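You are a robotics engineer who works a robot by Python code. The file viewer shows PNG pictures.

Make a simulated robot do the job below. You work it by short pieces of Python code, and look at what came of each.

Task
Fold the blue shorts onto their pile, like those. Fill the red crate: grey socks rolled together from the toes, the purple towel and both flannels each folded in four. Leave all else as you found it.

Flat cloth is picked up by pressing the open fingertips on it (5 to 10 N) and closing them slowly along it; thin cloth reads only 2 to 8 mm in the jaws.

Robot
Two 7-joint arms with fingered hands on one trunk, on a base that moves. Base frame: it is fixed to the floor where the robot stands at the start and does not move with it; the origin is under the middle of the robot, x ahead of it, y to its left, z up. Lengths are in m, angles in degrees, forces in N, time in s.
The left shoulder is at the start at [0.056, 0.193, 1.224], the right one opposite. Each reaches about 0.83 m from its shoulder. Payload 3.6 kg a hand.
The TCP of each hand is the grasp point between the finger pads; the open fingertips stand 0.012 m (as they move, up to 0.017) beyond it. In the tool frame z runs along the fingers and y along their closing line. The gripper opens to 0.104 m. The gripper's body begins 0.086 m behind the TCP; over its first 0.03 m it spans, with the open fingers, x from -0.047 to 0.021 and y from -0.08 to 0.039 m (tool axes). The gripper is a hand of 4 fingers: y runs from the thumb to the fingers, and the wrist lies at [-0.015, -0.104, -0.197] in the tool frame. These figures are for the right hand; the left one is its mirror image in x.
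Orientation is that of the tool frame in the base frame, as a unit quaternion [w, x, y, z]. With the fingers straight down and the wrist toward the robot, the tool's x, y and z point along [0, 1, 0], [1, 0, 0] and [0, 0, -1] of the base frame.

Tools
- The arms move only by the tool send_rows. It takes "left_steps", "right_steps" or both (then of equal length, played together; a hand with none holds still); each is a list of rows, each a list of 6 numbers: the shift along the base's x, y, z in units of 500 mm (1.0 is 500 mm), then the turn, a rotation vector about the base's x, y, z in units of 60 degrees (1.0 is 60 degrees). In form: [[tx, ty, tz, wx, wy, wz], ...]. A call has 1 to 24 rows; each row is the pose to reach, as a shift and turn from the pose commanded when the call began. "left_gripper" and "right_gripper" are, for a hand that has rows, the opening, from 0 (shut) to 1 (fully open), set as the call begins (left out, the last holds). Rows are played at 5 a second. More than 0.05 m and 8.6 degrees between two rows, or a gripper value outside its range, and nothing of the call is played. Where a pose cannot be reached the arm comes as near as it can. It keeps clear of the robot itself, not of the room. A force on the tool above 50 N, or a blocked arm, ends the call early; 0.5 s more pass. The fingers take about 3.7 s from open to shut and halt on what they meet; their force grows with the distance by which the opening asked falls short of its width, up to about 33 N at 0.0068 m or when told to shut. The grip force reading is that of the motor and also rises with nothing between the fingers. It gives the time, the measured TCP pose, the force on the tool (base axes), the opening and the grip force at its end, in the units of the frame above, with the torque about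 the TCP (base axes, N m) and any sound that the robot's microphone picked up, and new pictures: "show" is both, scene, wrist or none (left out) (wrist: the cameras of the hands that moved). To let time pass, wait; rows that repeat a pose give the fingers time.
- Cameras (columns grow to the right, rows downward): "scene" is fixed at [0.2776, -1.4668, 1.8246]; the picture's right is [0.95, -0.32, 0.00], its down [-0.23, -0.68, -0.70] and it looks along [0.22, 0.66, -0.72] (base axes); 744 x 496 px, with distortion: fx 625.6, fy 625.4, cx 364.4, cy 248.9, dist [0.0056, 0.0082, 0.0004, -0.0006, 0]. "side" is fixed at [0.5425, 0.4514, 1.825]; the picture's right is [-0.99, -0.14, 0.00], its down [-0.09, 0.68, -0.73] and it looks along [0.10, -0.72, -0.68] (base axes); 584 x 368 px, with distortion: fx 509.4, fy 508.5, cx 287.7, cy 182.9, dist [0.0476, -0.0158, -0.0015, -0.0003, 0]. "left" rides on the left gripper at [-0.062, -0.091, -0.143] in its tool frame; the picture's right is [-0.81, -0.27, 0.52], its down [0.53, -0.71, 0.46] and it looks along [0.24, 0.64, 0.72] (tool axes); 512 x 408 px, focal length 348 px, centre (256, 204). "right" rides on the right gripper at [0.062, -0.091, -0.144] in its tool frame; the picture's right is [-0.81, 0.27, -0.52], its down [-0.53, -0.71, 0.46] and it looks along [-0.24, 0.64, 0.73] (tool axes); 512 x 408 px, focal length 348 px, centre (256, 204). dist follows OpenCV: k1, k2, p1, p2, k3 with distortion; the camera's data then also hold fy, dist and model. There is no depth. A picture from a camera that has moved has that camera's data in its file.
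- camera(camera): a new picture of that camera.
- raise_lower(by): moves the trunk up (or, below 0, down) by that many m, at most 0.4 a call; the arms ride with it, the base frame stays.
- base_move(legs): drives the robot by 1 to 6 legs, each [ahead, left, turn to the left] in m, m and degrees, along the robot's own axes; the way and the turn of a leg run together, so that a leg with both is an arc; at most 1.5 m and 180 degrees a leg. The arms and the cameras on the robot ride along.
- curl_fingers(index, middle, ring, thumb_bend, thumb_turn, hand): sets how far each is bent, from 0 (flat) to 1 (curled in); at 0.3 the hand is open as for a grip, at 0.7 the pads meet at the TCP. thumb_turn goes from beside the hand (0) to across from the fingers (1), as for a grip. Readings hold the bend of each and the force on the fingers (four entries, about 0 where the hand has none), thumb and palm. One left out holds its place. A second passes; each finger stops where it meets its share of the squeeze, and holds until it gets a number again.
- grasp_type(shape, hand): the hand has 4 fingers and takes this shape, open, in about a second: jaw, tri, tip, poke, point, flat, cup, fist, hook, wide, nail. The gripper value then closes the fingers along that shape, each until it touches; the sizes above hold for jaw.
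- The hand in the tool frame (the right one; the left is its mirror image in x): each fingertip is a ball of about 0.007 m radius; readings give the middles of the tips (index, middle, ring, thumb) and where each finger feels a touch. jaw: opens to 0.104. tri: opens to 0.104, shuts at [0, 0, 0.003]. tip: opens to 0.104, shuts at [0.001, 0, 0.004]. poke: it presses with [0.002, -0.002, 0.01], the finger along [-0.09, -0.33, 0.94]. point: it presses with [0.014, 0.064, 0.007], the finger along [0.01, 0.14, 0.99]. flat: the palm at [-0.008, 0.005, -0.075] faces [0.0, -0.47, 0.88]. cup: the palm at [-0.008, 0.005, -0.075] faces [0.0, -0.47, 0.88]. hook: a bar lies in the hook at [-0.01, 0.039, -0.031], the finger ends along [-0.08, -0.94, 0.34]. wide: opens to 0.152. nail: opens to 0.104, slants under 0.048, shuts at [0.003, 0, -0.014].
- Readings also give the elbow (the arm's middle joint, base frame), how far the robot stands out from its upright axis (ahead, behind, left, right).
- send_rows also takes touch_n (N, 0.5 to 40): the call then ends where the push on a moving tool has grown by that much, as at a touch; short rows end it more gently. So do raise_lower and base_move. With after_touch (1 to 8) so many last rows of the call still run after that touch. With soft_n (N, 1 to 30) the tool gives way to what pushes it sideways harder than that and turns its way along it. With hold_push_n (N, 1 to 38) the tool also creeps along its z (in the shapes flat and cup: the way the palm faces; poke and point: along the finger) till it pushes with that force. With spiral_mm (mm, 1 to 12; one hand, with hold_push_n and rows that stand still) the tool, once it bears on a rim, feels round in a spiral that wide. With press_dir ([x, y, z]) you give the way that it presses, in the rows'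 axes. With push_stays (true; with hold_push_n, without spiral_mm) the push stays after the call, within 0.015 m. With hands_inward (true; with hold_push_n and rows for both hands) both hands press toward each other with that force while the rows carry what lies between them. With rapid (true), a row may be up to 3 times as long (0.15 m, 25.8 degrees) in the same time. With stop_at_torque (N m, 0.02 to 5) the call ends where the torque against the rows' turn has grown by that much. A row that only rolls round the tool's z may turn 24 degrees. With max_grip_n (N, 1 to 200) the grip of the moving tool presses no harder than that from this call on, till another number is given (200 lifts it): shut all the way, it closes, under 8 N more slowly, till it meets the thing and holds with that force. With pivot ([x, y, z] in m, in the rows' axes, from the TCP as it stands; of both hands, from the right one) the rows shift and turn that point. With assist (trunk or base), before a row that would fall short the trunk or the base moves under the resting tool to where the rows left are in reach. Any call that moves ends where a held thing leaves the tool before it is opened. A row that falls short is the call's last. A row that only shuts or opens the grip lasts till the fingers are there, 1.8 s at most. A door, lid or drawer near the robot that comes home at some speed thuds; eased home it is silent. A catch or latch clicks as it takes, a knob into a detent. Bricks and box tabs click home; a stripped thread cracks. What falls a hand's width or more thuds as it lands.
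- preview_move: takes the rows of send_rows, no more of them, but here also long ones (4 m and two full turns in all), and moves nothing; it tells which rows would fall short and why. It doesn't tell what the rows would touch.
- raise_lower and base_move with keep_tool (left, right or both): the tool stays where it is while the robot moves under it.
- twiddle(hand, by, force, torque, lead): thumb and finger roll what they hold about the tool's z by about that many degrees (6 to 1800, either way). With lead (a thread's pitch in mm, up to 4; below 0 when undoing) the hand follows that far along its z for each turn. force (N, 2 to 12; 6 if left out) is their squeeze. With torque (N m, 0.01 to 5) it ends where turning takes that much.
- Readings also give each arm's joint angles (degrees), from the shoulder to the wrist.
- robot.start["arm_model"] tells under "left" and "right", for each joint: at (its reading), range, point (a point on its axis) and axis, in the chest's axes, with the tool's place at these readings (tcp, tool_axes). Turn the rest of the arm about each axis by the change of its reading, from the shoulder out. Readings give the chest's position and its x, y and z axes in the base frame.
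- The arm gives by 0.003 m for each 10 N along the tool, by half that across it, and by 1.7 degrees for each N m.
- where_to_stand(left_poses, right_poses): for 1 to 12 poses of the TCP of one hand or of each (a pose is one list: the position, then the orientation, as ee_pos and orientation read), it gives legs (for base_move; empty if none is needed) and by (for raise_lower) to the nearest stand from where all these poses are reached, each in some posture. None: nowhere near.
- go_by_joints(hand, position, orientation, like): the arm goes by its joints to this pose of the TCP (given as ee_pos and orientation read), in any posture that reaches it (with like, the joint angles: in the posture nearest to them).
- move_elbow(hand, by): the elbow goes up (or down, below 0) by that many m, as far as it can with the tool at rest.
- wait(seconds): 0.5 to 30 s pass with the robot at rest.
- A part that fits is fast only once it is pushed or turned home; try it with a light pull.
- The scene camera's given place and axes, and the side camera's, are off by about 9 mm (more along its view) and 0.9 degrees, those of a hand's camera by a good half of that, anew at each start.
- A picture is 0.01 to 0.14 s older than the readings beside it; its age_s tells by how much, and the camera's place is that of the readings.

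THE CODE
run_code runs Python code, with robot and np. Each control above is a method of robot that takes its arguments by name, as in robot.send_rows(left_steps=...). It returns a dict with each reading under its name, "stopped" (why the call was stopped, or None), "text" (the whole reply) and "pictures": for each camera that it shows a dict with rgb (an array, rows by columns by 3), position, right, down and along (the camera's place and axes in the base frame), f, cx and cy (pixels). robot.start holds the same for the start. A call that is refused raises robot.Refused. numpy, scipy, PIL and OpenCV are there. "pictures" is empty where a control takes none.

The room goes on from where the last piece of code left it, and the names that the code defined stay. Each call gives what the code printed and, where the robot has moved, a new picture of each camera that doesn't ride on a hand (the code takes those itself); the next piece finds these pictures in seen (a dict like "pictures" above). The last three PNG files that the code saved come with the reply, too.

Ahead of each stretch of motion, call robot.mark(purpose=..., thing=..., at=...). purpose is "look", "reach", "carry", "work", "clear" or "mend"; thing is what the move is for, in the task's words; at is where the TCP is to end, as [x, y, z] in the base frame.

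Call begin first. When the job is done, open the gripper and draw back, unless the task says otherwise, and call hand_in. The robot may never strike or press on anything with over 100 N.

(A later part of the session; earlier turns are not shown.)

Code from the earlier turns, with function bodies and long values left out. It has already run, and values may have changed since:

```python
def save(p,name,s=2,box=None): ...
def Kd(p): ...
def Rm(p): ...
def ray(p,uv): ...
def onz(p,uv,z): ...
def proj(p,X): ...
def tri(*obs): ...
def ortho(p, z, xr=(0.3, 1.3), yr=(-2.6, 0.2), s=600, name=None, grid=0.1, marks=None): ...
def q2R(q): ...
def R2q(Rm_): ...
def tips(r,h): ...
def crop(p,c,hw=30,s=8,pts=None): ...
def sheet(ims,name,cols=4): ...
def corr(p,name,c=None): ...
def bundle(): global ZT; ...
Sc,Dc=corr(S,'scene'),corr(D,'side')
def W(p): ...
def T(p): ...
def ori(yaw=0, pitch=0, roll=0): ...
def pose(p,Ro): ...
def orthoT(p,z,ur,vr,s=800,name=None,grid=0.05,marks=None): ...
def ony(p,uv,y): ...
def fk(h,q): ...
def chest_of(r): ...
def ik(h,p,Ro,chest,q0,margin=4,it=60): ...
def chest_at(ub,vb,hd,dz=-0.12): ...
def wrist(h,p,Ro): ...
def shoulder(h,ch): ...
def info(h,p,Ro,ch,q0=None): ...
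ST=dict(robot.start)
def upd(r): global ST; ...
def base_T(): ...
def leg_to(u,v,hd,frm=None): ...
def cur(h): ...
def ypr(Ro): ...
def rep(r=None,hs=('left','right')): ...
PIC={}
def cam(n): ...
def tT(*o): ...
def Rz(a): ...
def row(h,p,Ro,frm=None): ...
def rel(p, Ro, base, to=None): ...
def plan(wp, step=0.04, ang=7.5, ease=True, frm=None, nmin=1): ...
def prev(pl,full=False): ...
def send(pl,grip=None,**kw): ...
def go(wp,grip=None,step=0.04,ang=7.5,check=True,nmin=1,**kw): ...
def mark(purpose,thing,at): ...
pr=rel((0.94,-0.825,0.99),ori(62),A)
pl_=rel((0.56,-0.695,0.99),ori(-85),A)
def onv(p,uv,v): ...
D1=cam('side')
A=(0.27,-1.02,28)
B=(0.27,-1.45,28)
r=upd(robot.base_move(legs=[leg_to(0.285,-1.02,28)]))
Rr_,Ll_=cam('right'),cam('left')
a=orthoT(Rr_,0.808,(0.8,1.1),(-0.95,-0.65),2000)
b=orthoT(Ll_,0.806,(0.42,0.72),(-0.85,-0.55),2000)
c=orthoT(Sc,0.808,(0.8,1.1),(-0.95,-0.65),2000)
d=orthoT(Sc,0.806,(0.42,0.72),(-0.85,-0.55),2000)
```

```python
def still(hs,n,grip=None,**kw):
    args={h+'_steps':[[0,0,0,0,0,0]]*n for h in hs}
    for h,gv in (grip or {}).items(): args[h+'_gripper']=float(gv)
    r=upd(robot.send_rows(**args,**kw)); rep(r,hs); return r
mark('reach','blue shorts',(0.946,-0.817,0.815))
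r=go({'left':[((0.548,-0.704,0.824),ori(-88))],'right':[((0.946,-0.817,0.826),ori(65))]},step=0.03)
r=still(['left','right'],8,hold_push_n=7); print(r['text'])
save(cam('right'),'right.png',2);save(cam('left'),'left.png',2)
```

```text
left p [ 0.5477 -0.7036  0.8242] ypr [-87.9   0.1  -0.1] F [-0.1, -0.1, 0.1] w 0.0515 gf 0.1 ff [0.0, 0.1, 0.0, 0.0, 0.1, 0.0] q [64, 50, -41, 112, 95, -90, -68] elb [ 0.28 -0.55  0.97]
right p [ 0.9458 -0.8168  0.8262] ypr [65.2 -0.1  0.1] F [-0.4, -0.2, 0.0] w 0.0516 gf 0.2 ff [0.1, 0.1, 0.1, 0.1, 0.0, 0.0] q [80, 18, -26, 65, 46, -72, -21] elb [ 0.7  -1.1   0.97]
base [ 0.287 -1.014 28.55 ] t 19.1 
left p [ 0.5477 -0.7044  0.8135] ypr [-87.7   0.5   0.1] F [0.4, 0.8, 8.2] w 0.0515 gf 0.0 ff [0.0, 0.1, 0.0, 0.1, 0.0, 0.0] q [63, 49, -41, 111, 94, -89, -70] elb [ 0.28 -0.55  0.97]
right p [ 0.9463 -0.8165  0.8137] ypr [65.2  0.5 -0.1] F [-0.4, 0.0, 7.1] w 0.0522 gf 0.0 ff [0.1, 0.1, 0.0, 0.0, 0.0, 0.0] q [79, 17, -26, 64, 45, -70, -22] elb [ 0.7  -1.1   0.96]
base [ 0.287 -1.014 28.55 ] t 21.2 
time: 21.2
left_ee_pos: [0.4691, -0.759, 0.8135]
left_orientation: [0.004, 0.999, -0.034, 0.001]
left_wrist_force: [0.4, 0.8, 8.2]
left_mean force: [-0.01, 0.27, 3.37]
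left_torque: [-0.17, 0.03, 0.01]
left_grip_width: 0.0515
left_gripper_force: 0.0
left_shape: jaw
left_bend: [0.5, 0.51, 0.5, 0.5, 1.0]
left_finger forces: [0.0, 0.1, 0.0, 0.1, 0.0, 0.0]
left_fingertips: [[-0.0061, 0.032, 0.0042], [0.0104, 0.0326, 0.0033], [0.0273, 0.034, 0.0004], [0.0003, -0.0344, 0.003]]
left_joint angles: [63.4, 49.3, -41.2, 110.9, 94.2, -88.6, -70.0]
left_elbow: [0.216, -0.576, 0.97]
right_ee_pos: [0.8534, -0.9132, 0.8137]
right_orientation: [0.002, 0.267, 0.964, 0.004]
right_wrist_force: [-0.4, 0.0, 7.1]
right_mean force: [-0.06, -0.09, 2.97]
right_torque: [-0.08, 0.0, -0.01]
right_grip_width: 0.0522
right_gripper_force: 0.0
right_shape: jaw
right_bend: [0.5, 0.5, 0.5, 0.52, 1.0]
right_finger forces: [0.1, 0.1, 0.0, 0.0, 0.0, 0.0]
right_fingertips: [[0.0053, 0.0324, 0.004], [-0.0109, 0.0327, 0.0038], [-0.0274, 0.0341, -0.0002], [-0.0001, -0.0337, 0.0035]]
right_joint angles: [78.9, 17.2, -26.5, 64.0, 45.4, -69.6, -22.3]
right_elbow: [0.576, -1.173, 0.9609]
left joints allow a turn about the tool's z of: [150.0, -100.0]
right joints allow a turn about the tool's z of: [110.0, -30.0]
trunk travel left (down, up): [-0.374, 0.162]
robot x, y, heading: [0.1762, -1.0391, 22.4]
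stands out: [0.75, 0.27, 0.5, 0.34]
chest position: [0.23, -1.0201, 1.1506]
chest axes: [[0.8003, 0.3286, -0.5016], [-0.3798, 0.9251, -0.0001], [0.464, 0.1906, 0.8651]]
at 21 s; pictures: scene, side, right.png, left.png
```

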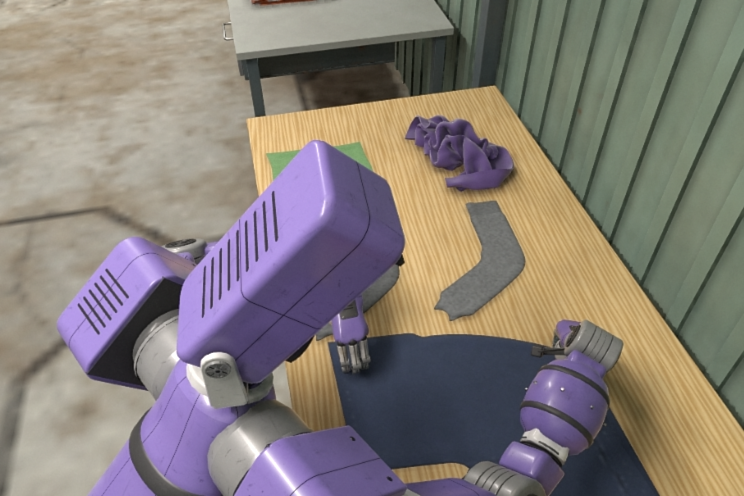

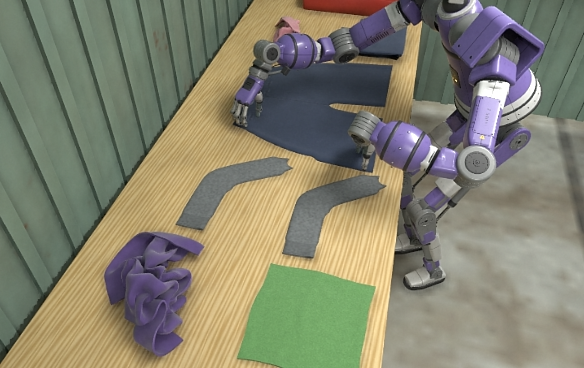

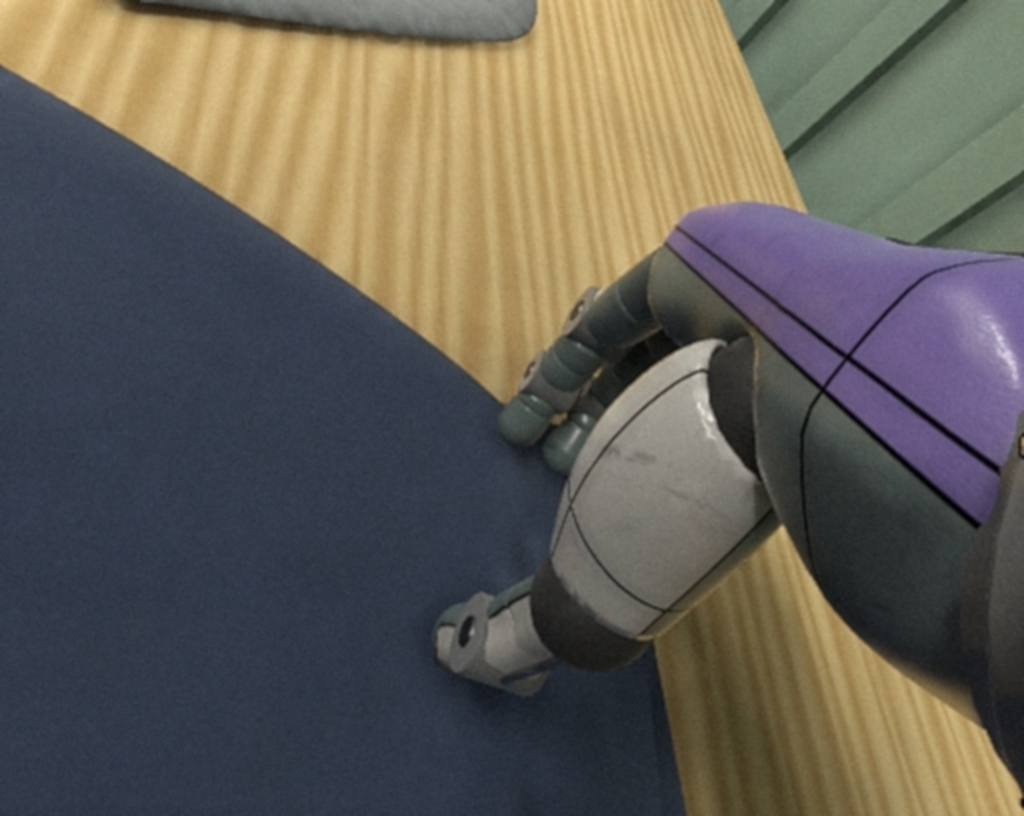

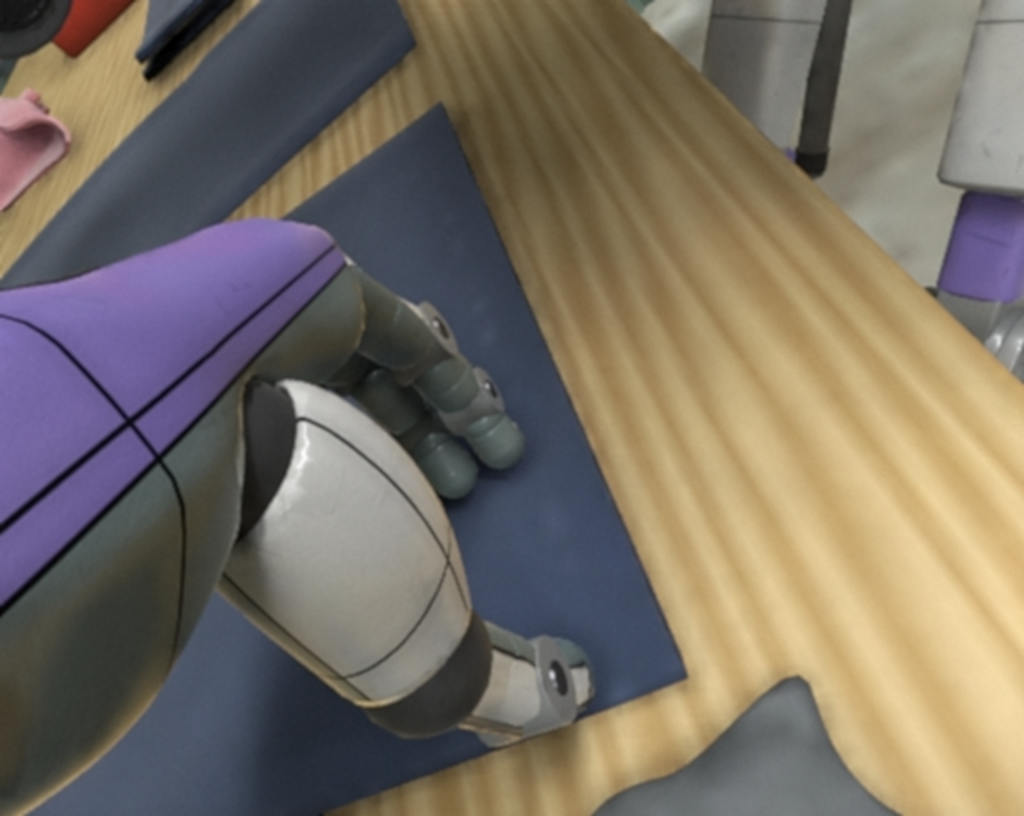

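```python
mark('work','blue shorts',(0.946,-0.817,0.814))
r=still(['left','right'],10,grip={'left':0,'right':0},hold_push_n=7); print(r['text'][:1200])
save(cam('right'),'right.png',2);save(cam('left'),'left.png',2)
```

```text
left p [ 0.5476 -0.7045  0.8134] ypr [-87.9   0.2   0.2] F [0.2, 0.2, 6.9] w 0.003 gf 32.9 ff [0.1, 0.0, 0.0, 0.1, 0.0, 0.1] q [63, 49, -41, 111, 94, -89, -70] elb [ 0.28 -0.55  0.97]
right p [ 0.9453 -0.8165  0.8137] ypr [65.2  0.3 -0.2] F [-1.4, -0.1, 7.2] w 0.0 gf 32.5 ff [0.1, 0.1, 0.1, 0.1, 0.0, 0.0] q [79, 17, -26, 64, 45, -70, -22] elb [ 0.7  -1.1   0.96]
base [ 0.287 -1.014 28.55 ] t 25.7 
time: 25.7
left_ee_pos: [0.469, -0.7591, 0.8134]
left_orientation: [0.002, 0.999, -0.035, 0.002]
left_wrist_force: [0.2, 0.2, 6.9]
left_mean force: [0.18, 0.01, 6.53]
left_torque: [-0.03, -0.07, -0.02]
left_grip_width: 0.003
left_gripper_force: 32.9
left_shape: jaw
left_bend: [0.69, 0.7, 0.71, 0.71, 1.0]
left_finger forces: [0.1, 0.0, 0.0, 0.1, 0.0, 0.1]
left_fingertips: [[-0.0019, 0.0099, 0.0033], [0.0137, 0.0068, 0.0039], [0.0287, 0.0039, -0.0001], [0.0008, -0.0045, 0.0016]]
left_joint angles: [63.3, 49.3, -41.3, 111.2, 93.9, -88.6, -69.9]
left_elbow: [0.216, -0.575, 0.97]
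right_ee_pos: [0.8524, -0.9131, 0.8137]
right_orientation: [0.002, 0.267, 0.964, 0.002]
right_wrist_force: [-1.4, -0.1, 7.2]
right_mean force: [-1.81, -0.32, 7.02]
right_torque: [-0.06, 0.03, 0.03]
right_grip_width: 0.0
right_gripper_force: 32.5
right_shape: jaw
right_bend: [0.7, 0.71, 0.72, 0.66, 1.0]
right_finger forces: [0.1, 0.1, 0.1, 0.1, 0.0, 0.0]
right_fingertips: [[0.0056, 0.0011, 0.004], [-0.011, 0.0023, 0.0041], [-0.0285, -0.0003, 0.0004], [0.001, -0.0135, 0.0035]]
right_joint angles: [78.9, 17.2, -26.5, 64.1, 45.4, -69.8, -22.2]
right_elbow: [0.576, -1.172, 0.961]
left joints allow a turn about the t
at 26 s; pictures: scene, side, right.png, left.png
```

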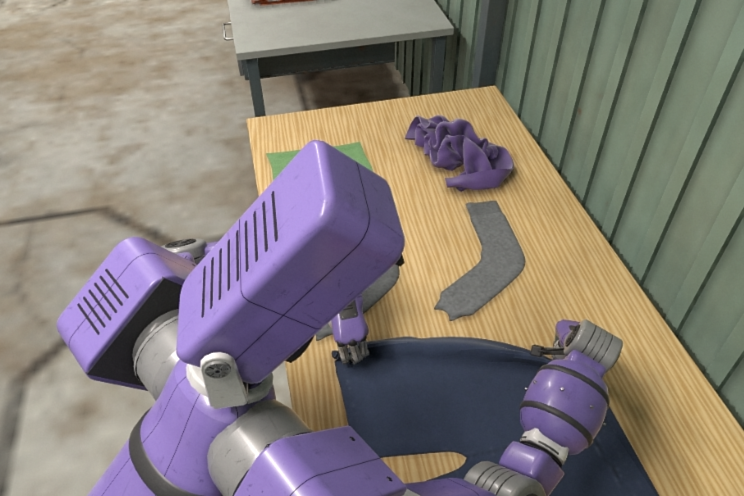

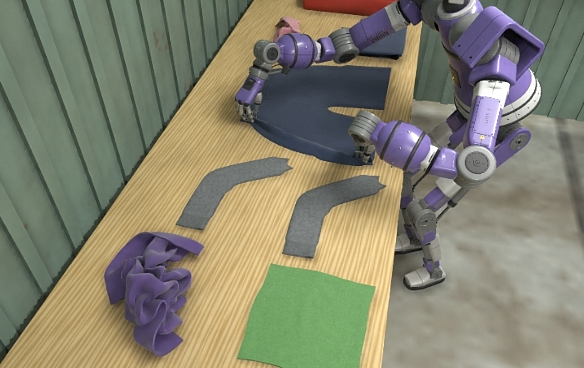

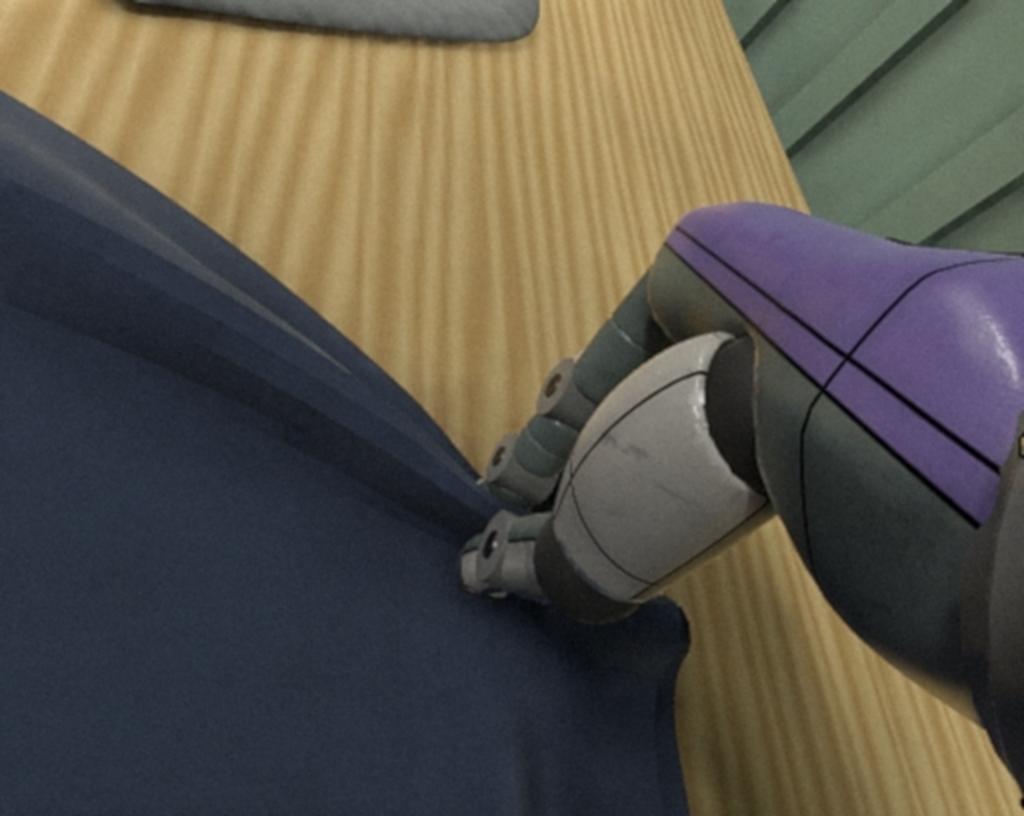

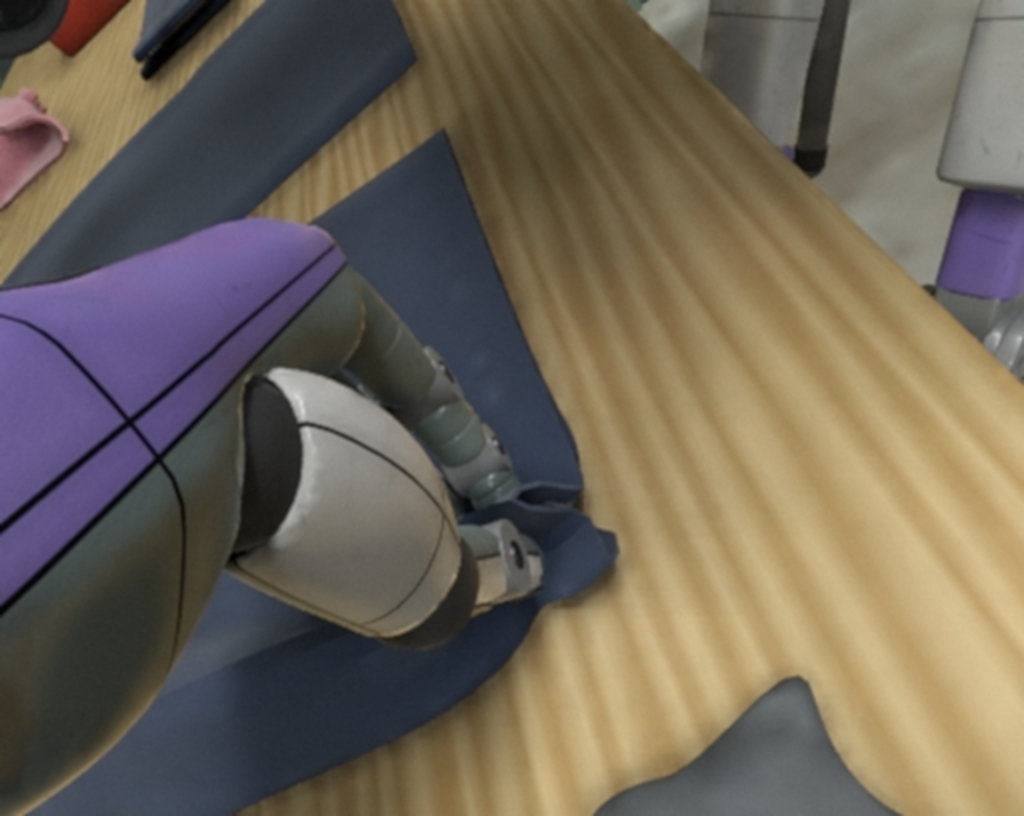

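```python
D2=cam('side'); orthoT(D2,0.806,(0.42,1.1),(-1.45,-0.55),1100,'o1.png')
mark('work','blue shorts',(0.95,-0.86,0.90))
r=go({'left':[((0.548,-0.72,0.87),ori(-88)),((0.55,-0.79,0.96),ori(-89))],'right':[((0.946,-0.823,0.85),ori(66)),((0.946,-0.855,0.90),ori(68))]},step=0.022)
save(cam('right'),'right.png',2);save(cam('left'),'left.png',2)
```

```text
left p [ 0.5495 -0.7895  0.9569] ypr [-88.9  -0.4  -0.4] F [0.6, -0.1, 0.0] w 0.0027 gf 33.1 ff [0.0, 0.1, 0.0, 0.0, 0.1, 0.1] q [82, 40, -40, 126, 103, -97, -38] elb [ 0.36 -0.55  1.  ]
right p [ 0.9463 -0.8555  0.896 ] ypr [67.7  0.   0.4] F [-0.5, 0.1, -0.6] w 0.0 gf 32.6 ff [0.0, 0.0, 0.1, 0.0, 0.0, 0.0] q [82, 23, -23, 74, 51, -83, -21] elb [ 0.72 -1.13  0.98]
base [ 0.287 -1.014 28.55 ] t 27.9
at 28 s; pictures: scene, side, o1.png, right.png, left.png
```

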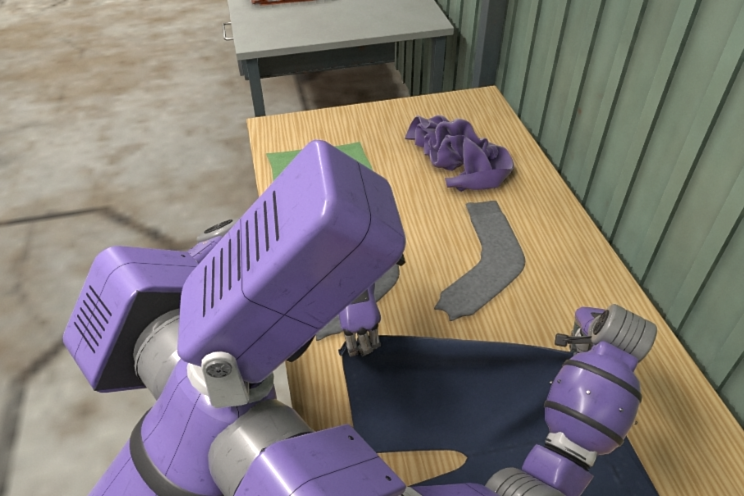

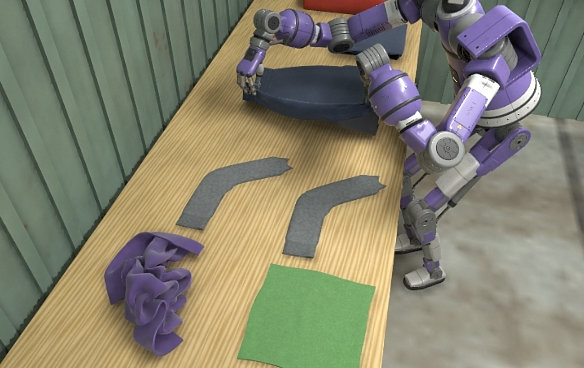

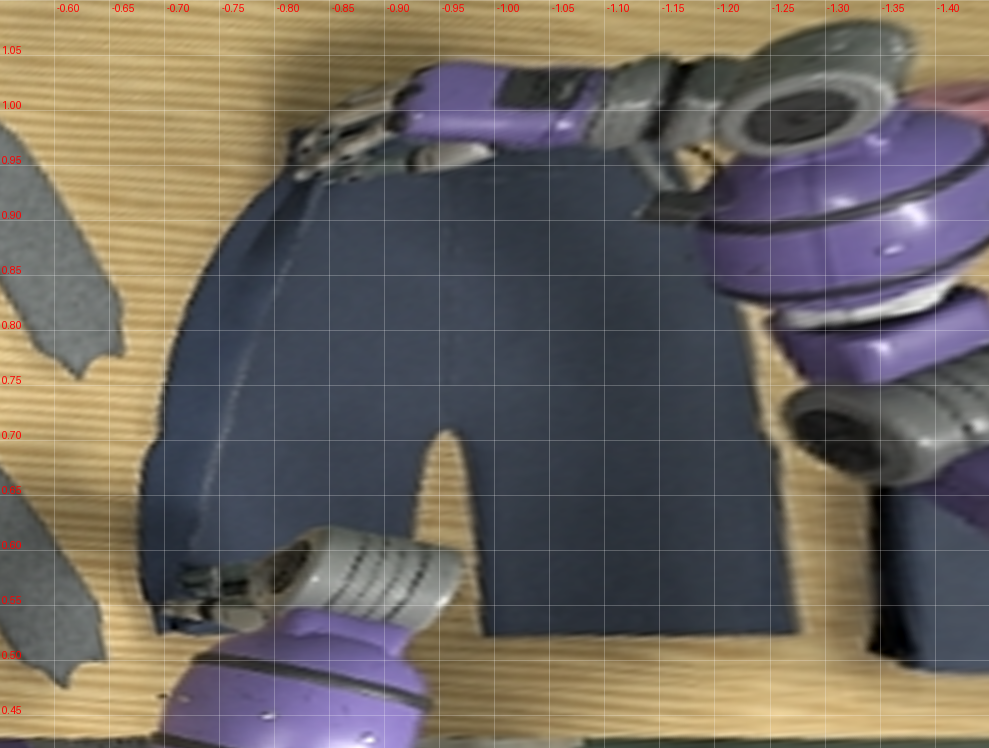

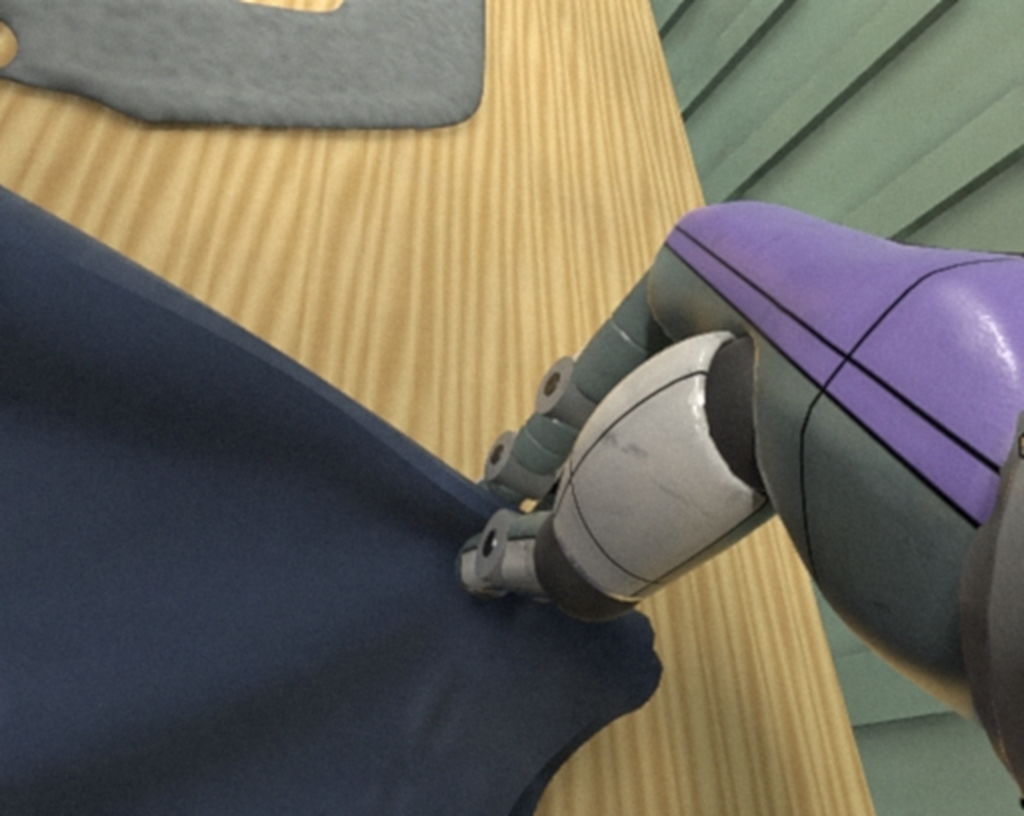

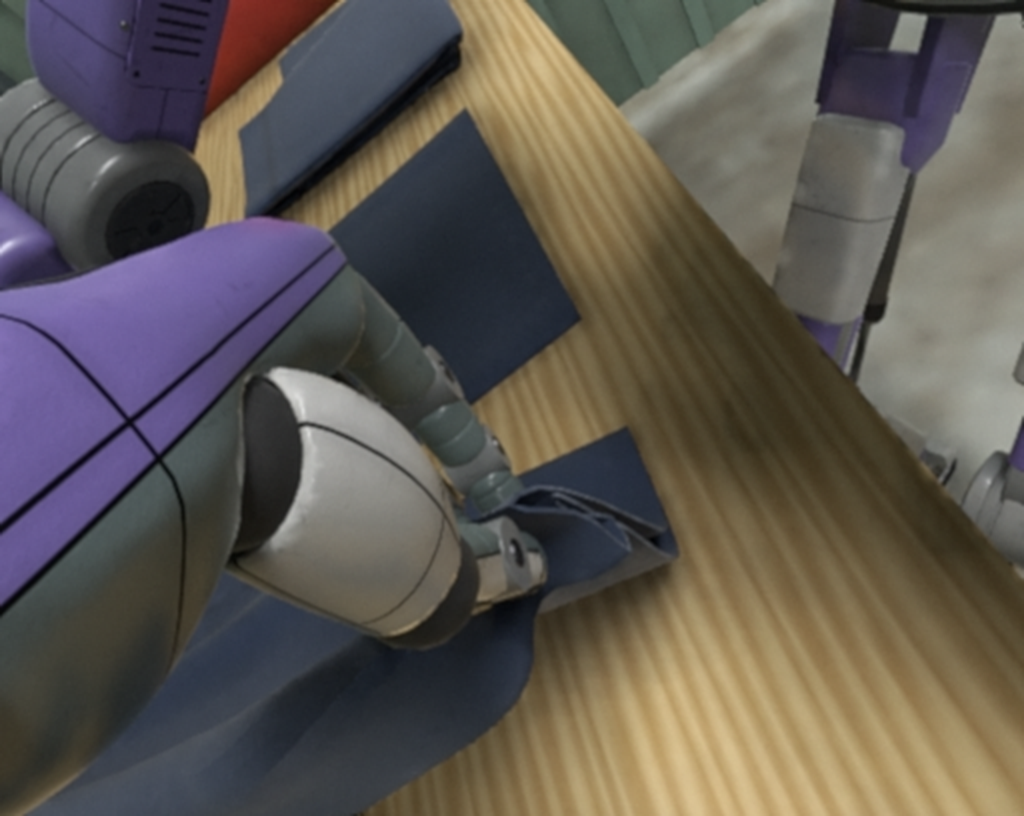

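```python
for vb in (-1.21,-1.25,-1.3):
    B=(0.287,vb,28.55)
    seq=[cur('right'),rel((0.946,-1.09,0.86),ori(75,10),B),rel((0.946,-1.11,0.83),ori(80,20),B)]
    seql=[cur('left'),rel((0.55,-1.14,0.93),ori(-90,-10),B),rel((0.55,-1.225,0.83),ori(-90,-20),B)]
    print(vb,prev({'right':seq,'left':seql},True))
    seq=[cur('right'),rel((0.946,-1.09,0.86),ori(75,0),B),rel((0.946,-1.11,0.83),ori(80,0),B)]
    seql=[cur('left'),rel((0.55,-1.14,0.93),ori(-90,0),B),rel((0.55,-1.225,0.83),ori(-90,0),B)]
    print(vb,prev({'right':seq,'left':seql},True))
```

```text
-1.21 every row is in reach
-1.21 every row is in reach
-1.25 every row is in reach
-1.25 every row is in reach
-1.3 every row is in reach
-1.3 every row is in reach
at 28 s; pictures: scene, side
```

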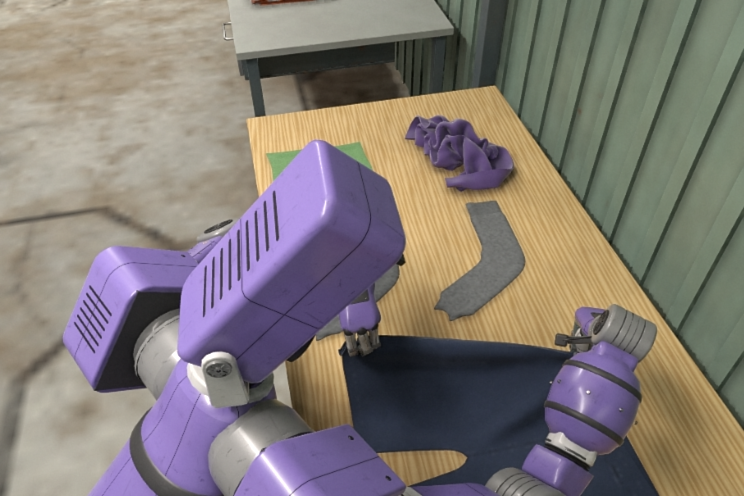

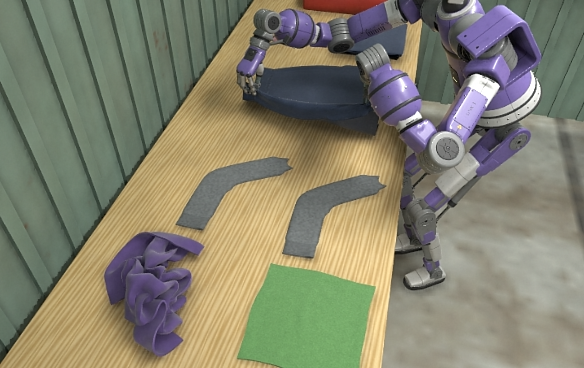

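```python
mark('work','blue shorts',(0.946,-1.04,0.91))
r=go({'left':[((0.555,-0.85,1.025),ori(-90))],'right':[((0.946,-0.872,0.908),ori(72))]},step=0.025)
u,v,hd=base_T()
r=upd(robot.base_move(legs=[leg_to(u,v-0.165,hd)])); rep(r)
save(cam('right'),'right.png',2);save(cam('left'),'left.png',2);save(cam('side'),'side.png',4,(200,0,440,180))
```

```text
left p [ 0.5556 -0.8502  1.0252] ypr [-90.    0.2  -0.1] F [0.0, -0.2, -0.7] w 0.0027 gf 32.8 ff [0.1, 0.0, 0.0, 0.0, 0.1, 0.1] q [94, 28, -42, 126, 107, -98, -23] elb [ 0.43 -0.57  1.03]
right p [ 0.9467 -0.8719  0.9079] ypr [72.4 -0.4 -0.2] F [-0.9, 0.3, -0.5] w 0.0 gf 33.2 ff [0.1, 0.1, 0.1, 0.0, 0.0, 0.0] q [84, 25, -22, 74, 55, -85, -26] elb [ 0.72 -1.14  0.99]
base [ 0.287 -1.014 28.55 ] t 29.9 
left p [ 0.5555 -1.0176  1.0246] ypr [-90.3   0.3   0. ] F [0.3, -0.4, -0.2] w 0.0027 gf 32.6 ff [0.0, 0.0, 0.1, 0.0, 0.1, 0.0] q [94, 28, -42, 126, 107, -97, -23] elb [ 0.43 -0.74  1.03]
right p [ 0.9457 -1.0403  0.9073] ypr [72.1 -0.4 -0.2] F [-1.1, 0.4, -0.6] w 0.0 gf 33.3 ff [0.0, 0.1, 0.0, 0.1, 0.1, 0.0] q [84, 25, -22, 74, 55, -85, -26] elb [ 0.72 -1.31  0.99]
base [ 0.29  -1.182 28.35 ] t 32.2
at 33 s; pictures: scene, side, right.png, left.png, side.png
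```

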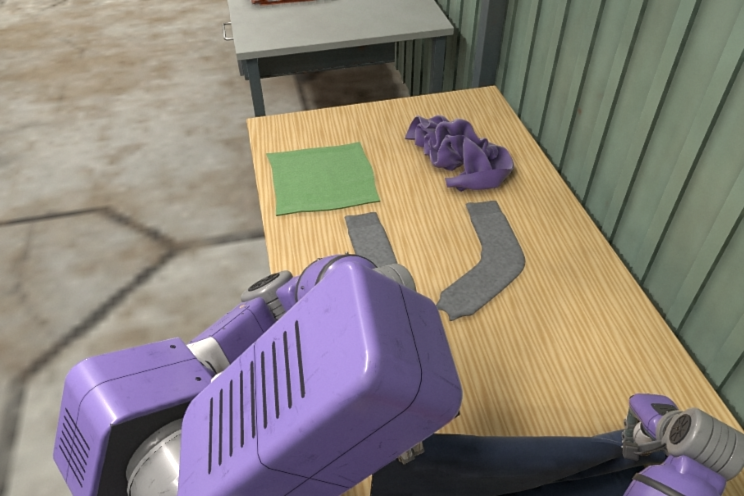

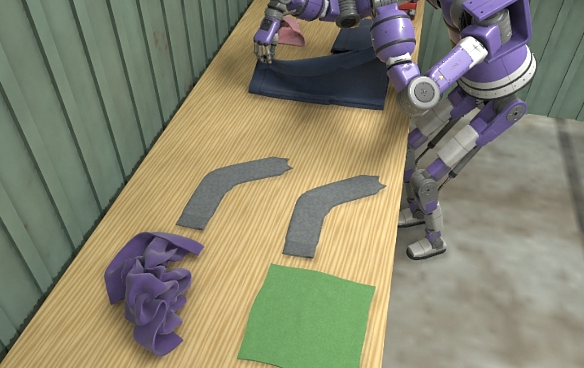

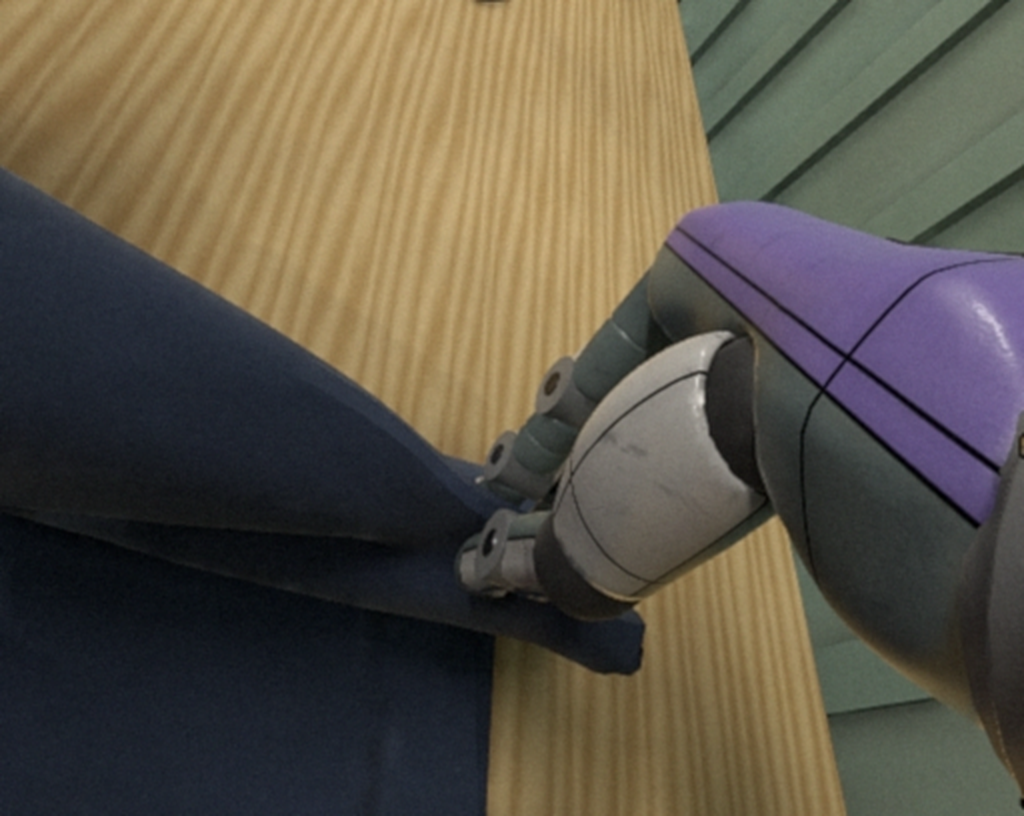

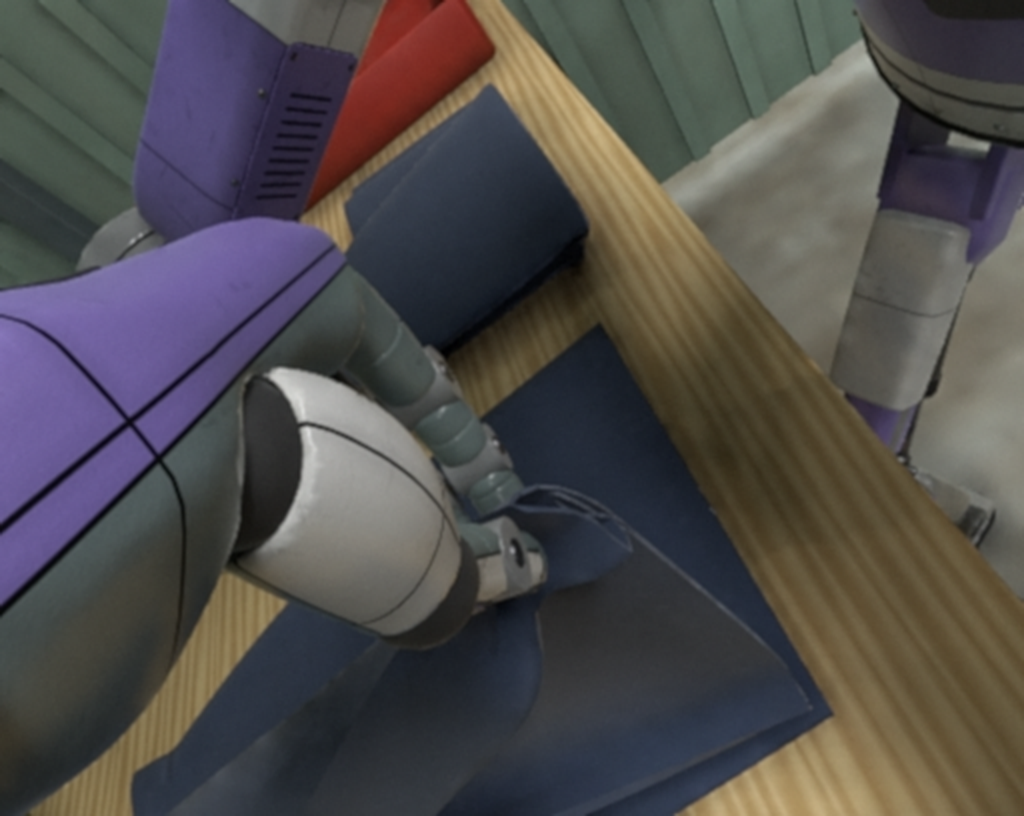

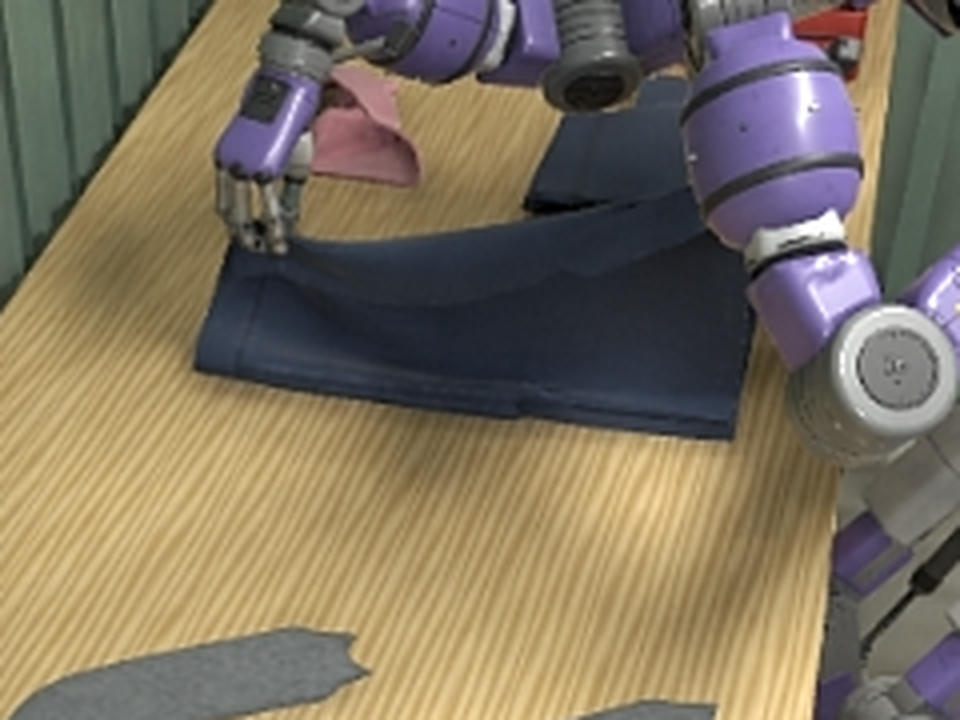

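```python
Lc,Rc,Dn=PIC['left'],PIC['right'],PIC['side']
print('hem outer',T(onz(Lc,(299,161.5),0.806)),'hem inner',T(onz(Lc,(416,357),0.805)),'top inner',T(onz(Lc,(405,354),0.81)),'waist',T(onz(Lc,(66,385),0.811)))
a=orthoT(Lc,0.807,(0.42,1.1),(-1.4,-0.85),1100);b=orthoT(Dn,0.807,(0.42,1.1),(-1.4,-0.85),1100);c=orthoT(Rc,0.807,(0.42,1.1),(-1.4,-0.85),1100)
sheet([a,b,c],'o1.png',3)
```

```text
hem outer [ 0.5284 -1.2731  0.806 ] hem inner [ 0.5256 -0.9918  0.805 ] top inner [ 0.5322 -0.9968  0.81  ] waist [ 0.9974 -1.1564  0.811 ]
at 33 s; pictures: o1.png
```

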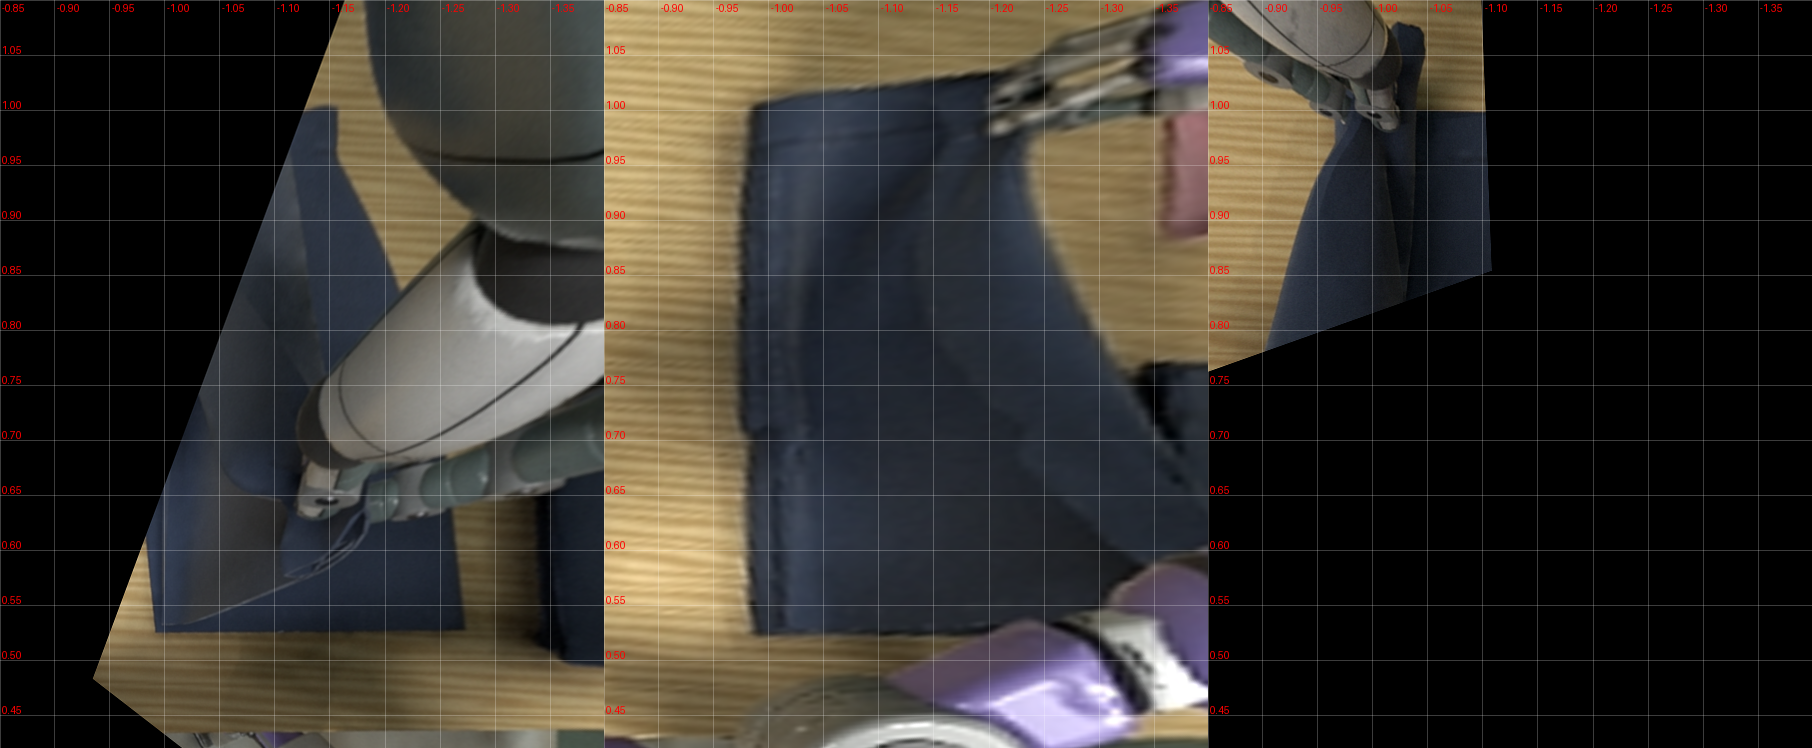

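```python
mark('work','blue shorts',(0.946,-1.085,0.832))
wp={'left':[((0.553,-1.10,0.99),ori(-90,-7)),((0.551,-1.175,0.915),ori(-90,-15)),((0.551,-1.207,0.835),ori(-90,-22))],
    'right':[((0.946,-1.055,0.89),ori(78,8)),((0.946,-1.074,0.862),ori(84,16)),((0.946,-1.087,0.833),ori(88,24))]}
print(prev(plan(wp,0.022)))
r=go(wp,step=0.022)
save(cam('right'),'right.png',2);save(cam('left'),'left.png',2);save(cam('side'),'side.png',4,(200,0,440,180))
```

```text
every row is in reach
left p [ 0.5508 -1.2075  0.8348] ypr [-89.8 -22.1   0. ] F [0.7, 0.0, 0.6] w 0.0026 gf 32.7 ff [0.0, 0.1, 0.0, 0.0, 0.0, 0.0] q [96, -6, -91, 114, 68, -86, 0] elb [ 0.54 -0.9   1.01]
right p [ 0.9454 -1.0873  0.8334] ypr [87.8 24.1  0. ] F [-0.3, 0.1, 0.3] w 0.0 gf 33.0 ff [0.0, 0.1, 0.1, 0.0, 0.0, 0.0] q [67, 28, -6, 64, 82, -76, -68] elb [ 0.68 -1.35  0.94]
base [ 0.289 -1.183 28.35 ] t 35.8
at 36 s; pictures: scene, side, right.png, left.png, side.png
```

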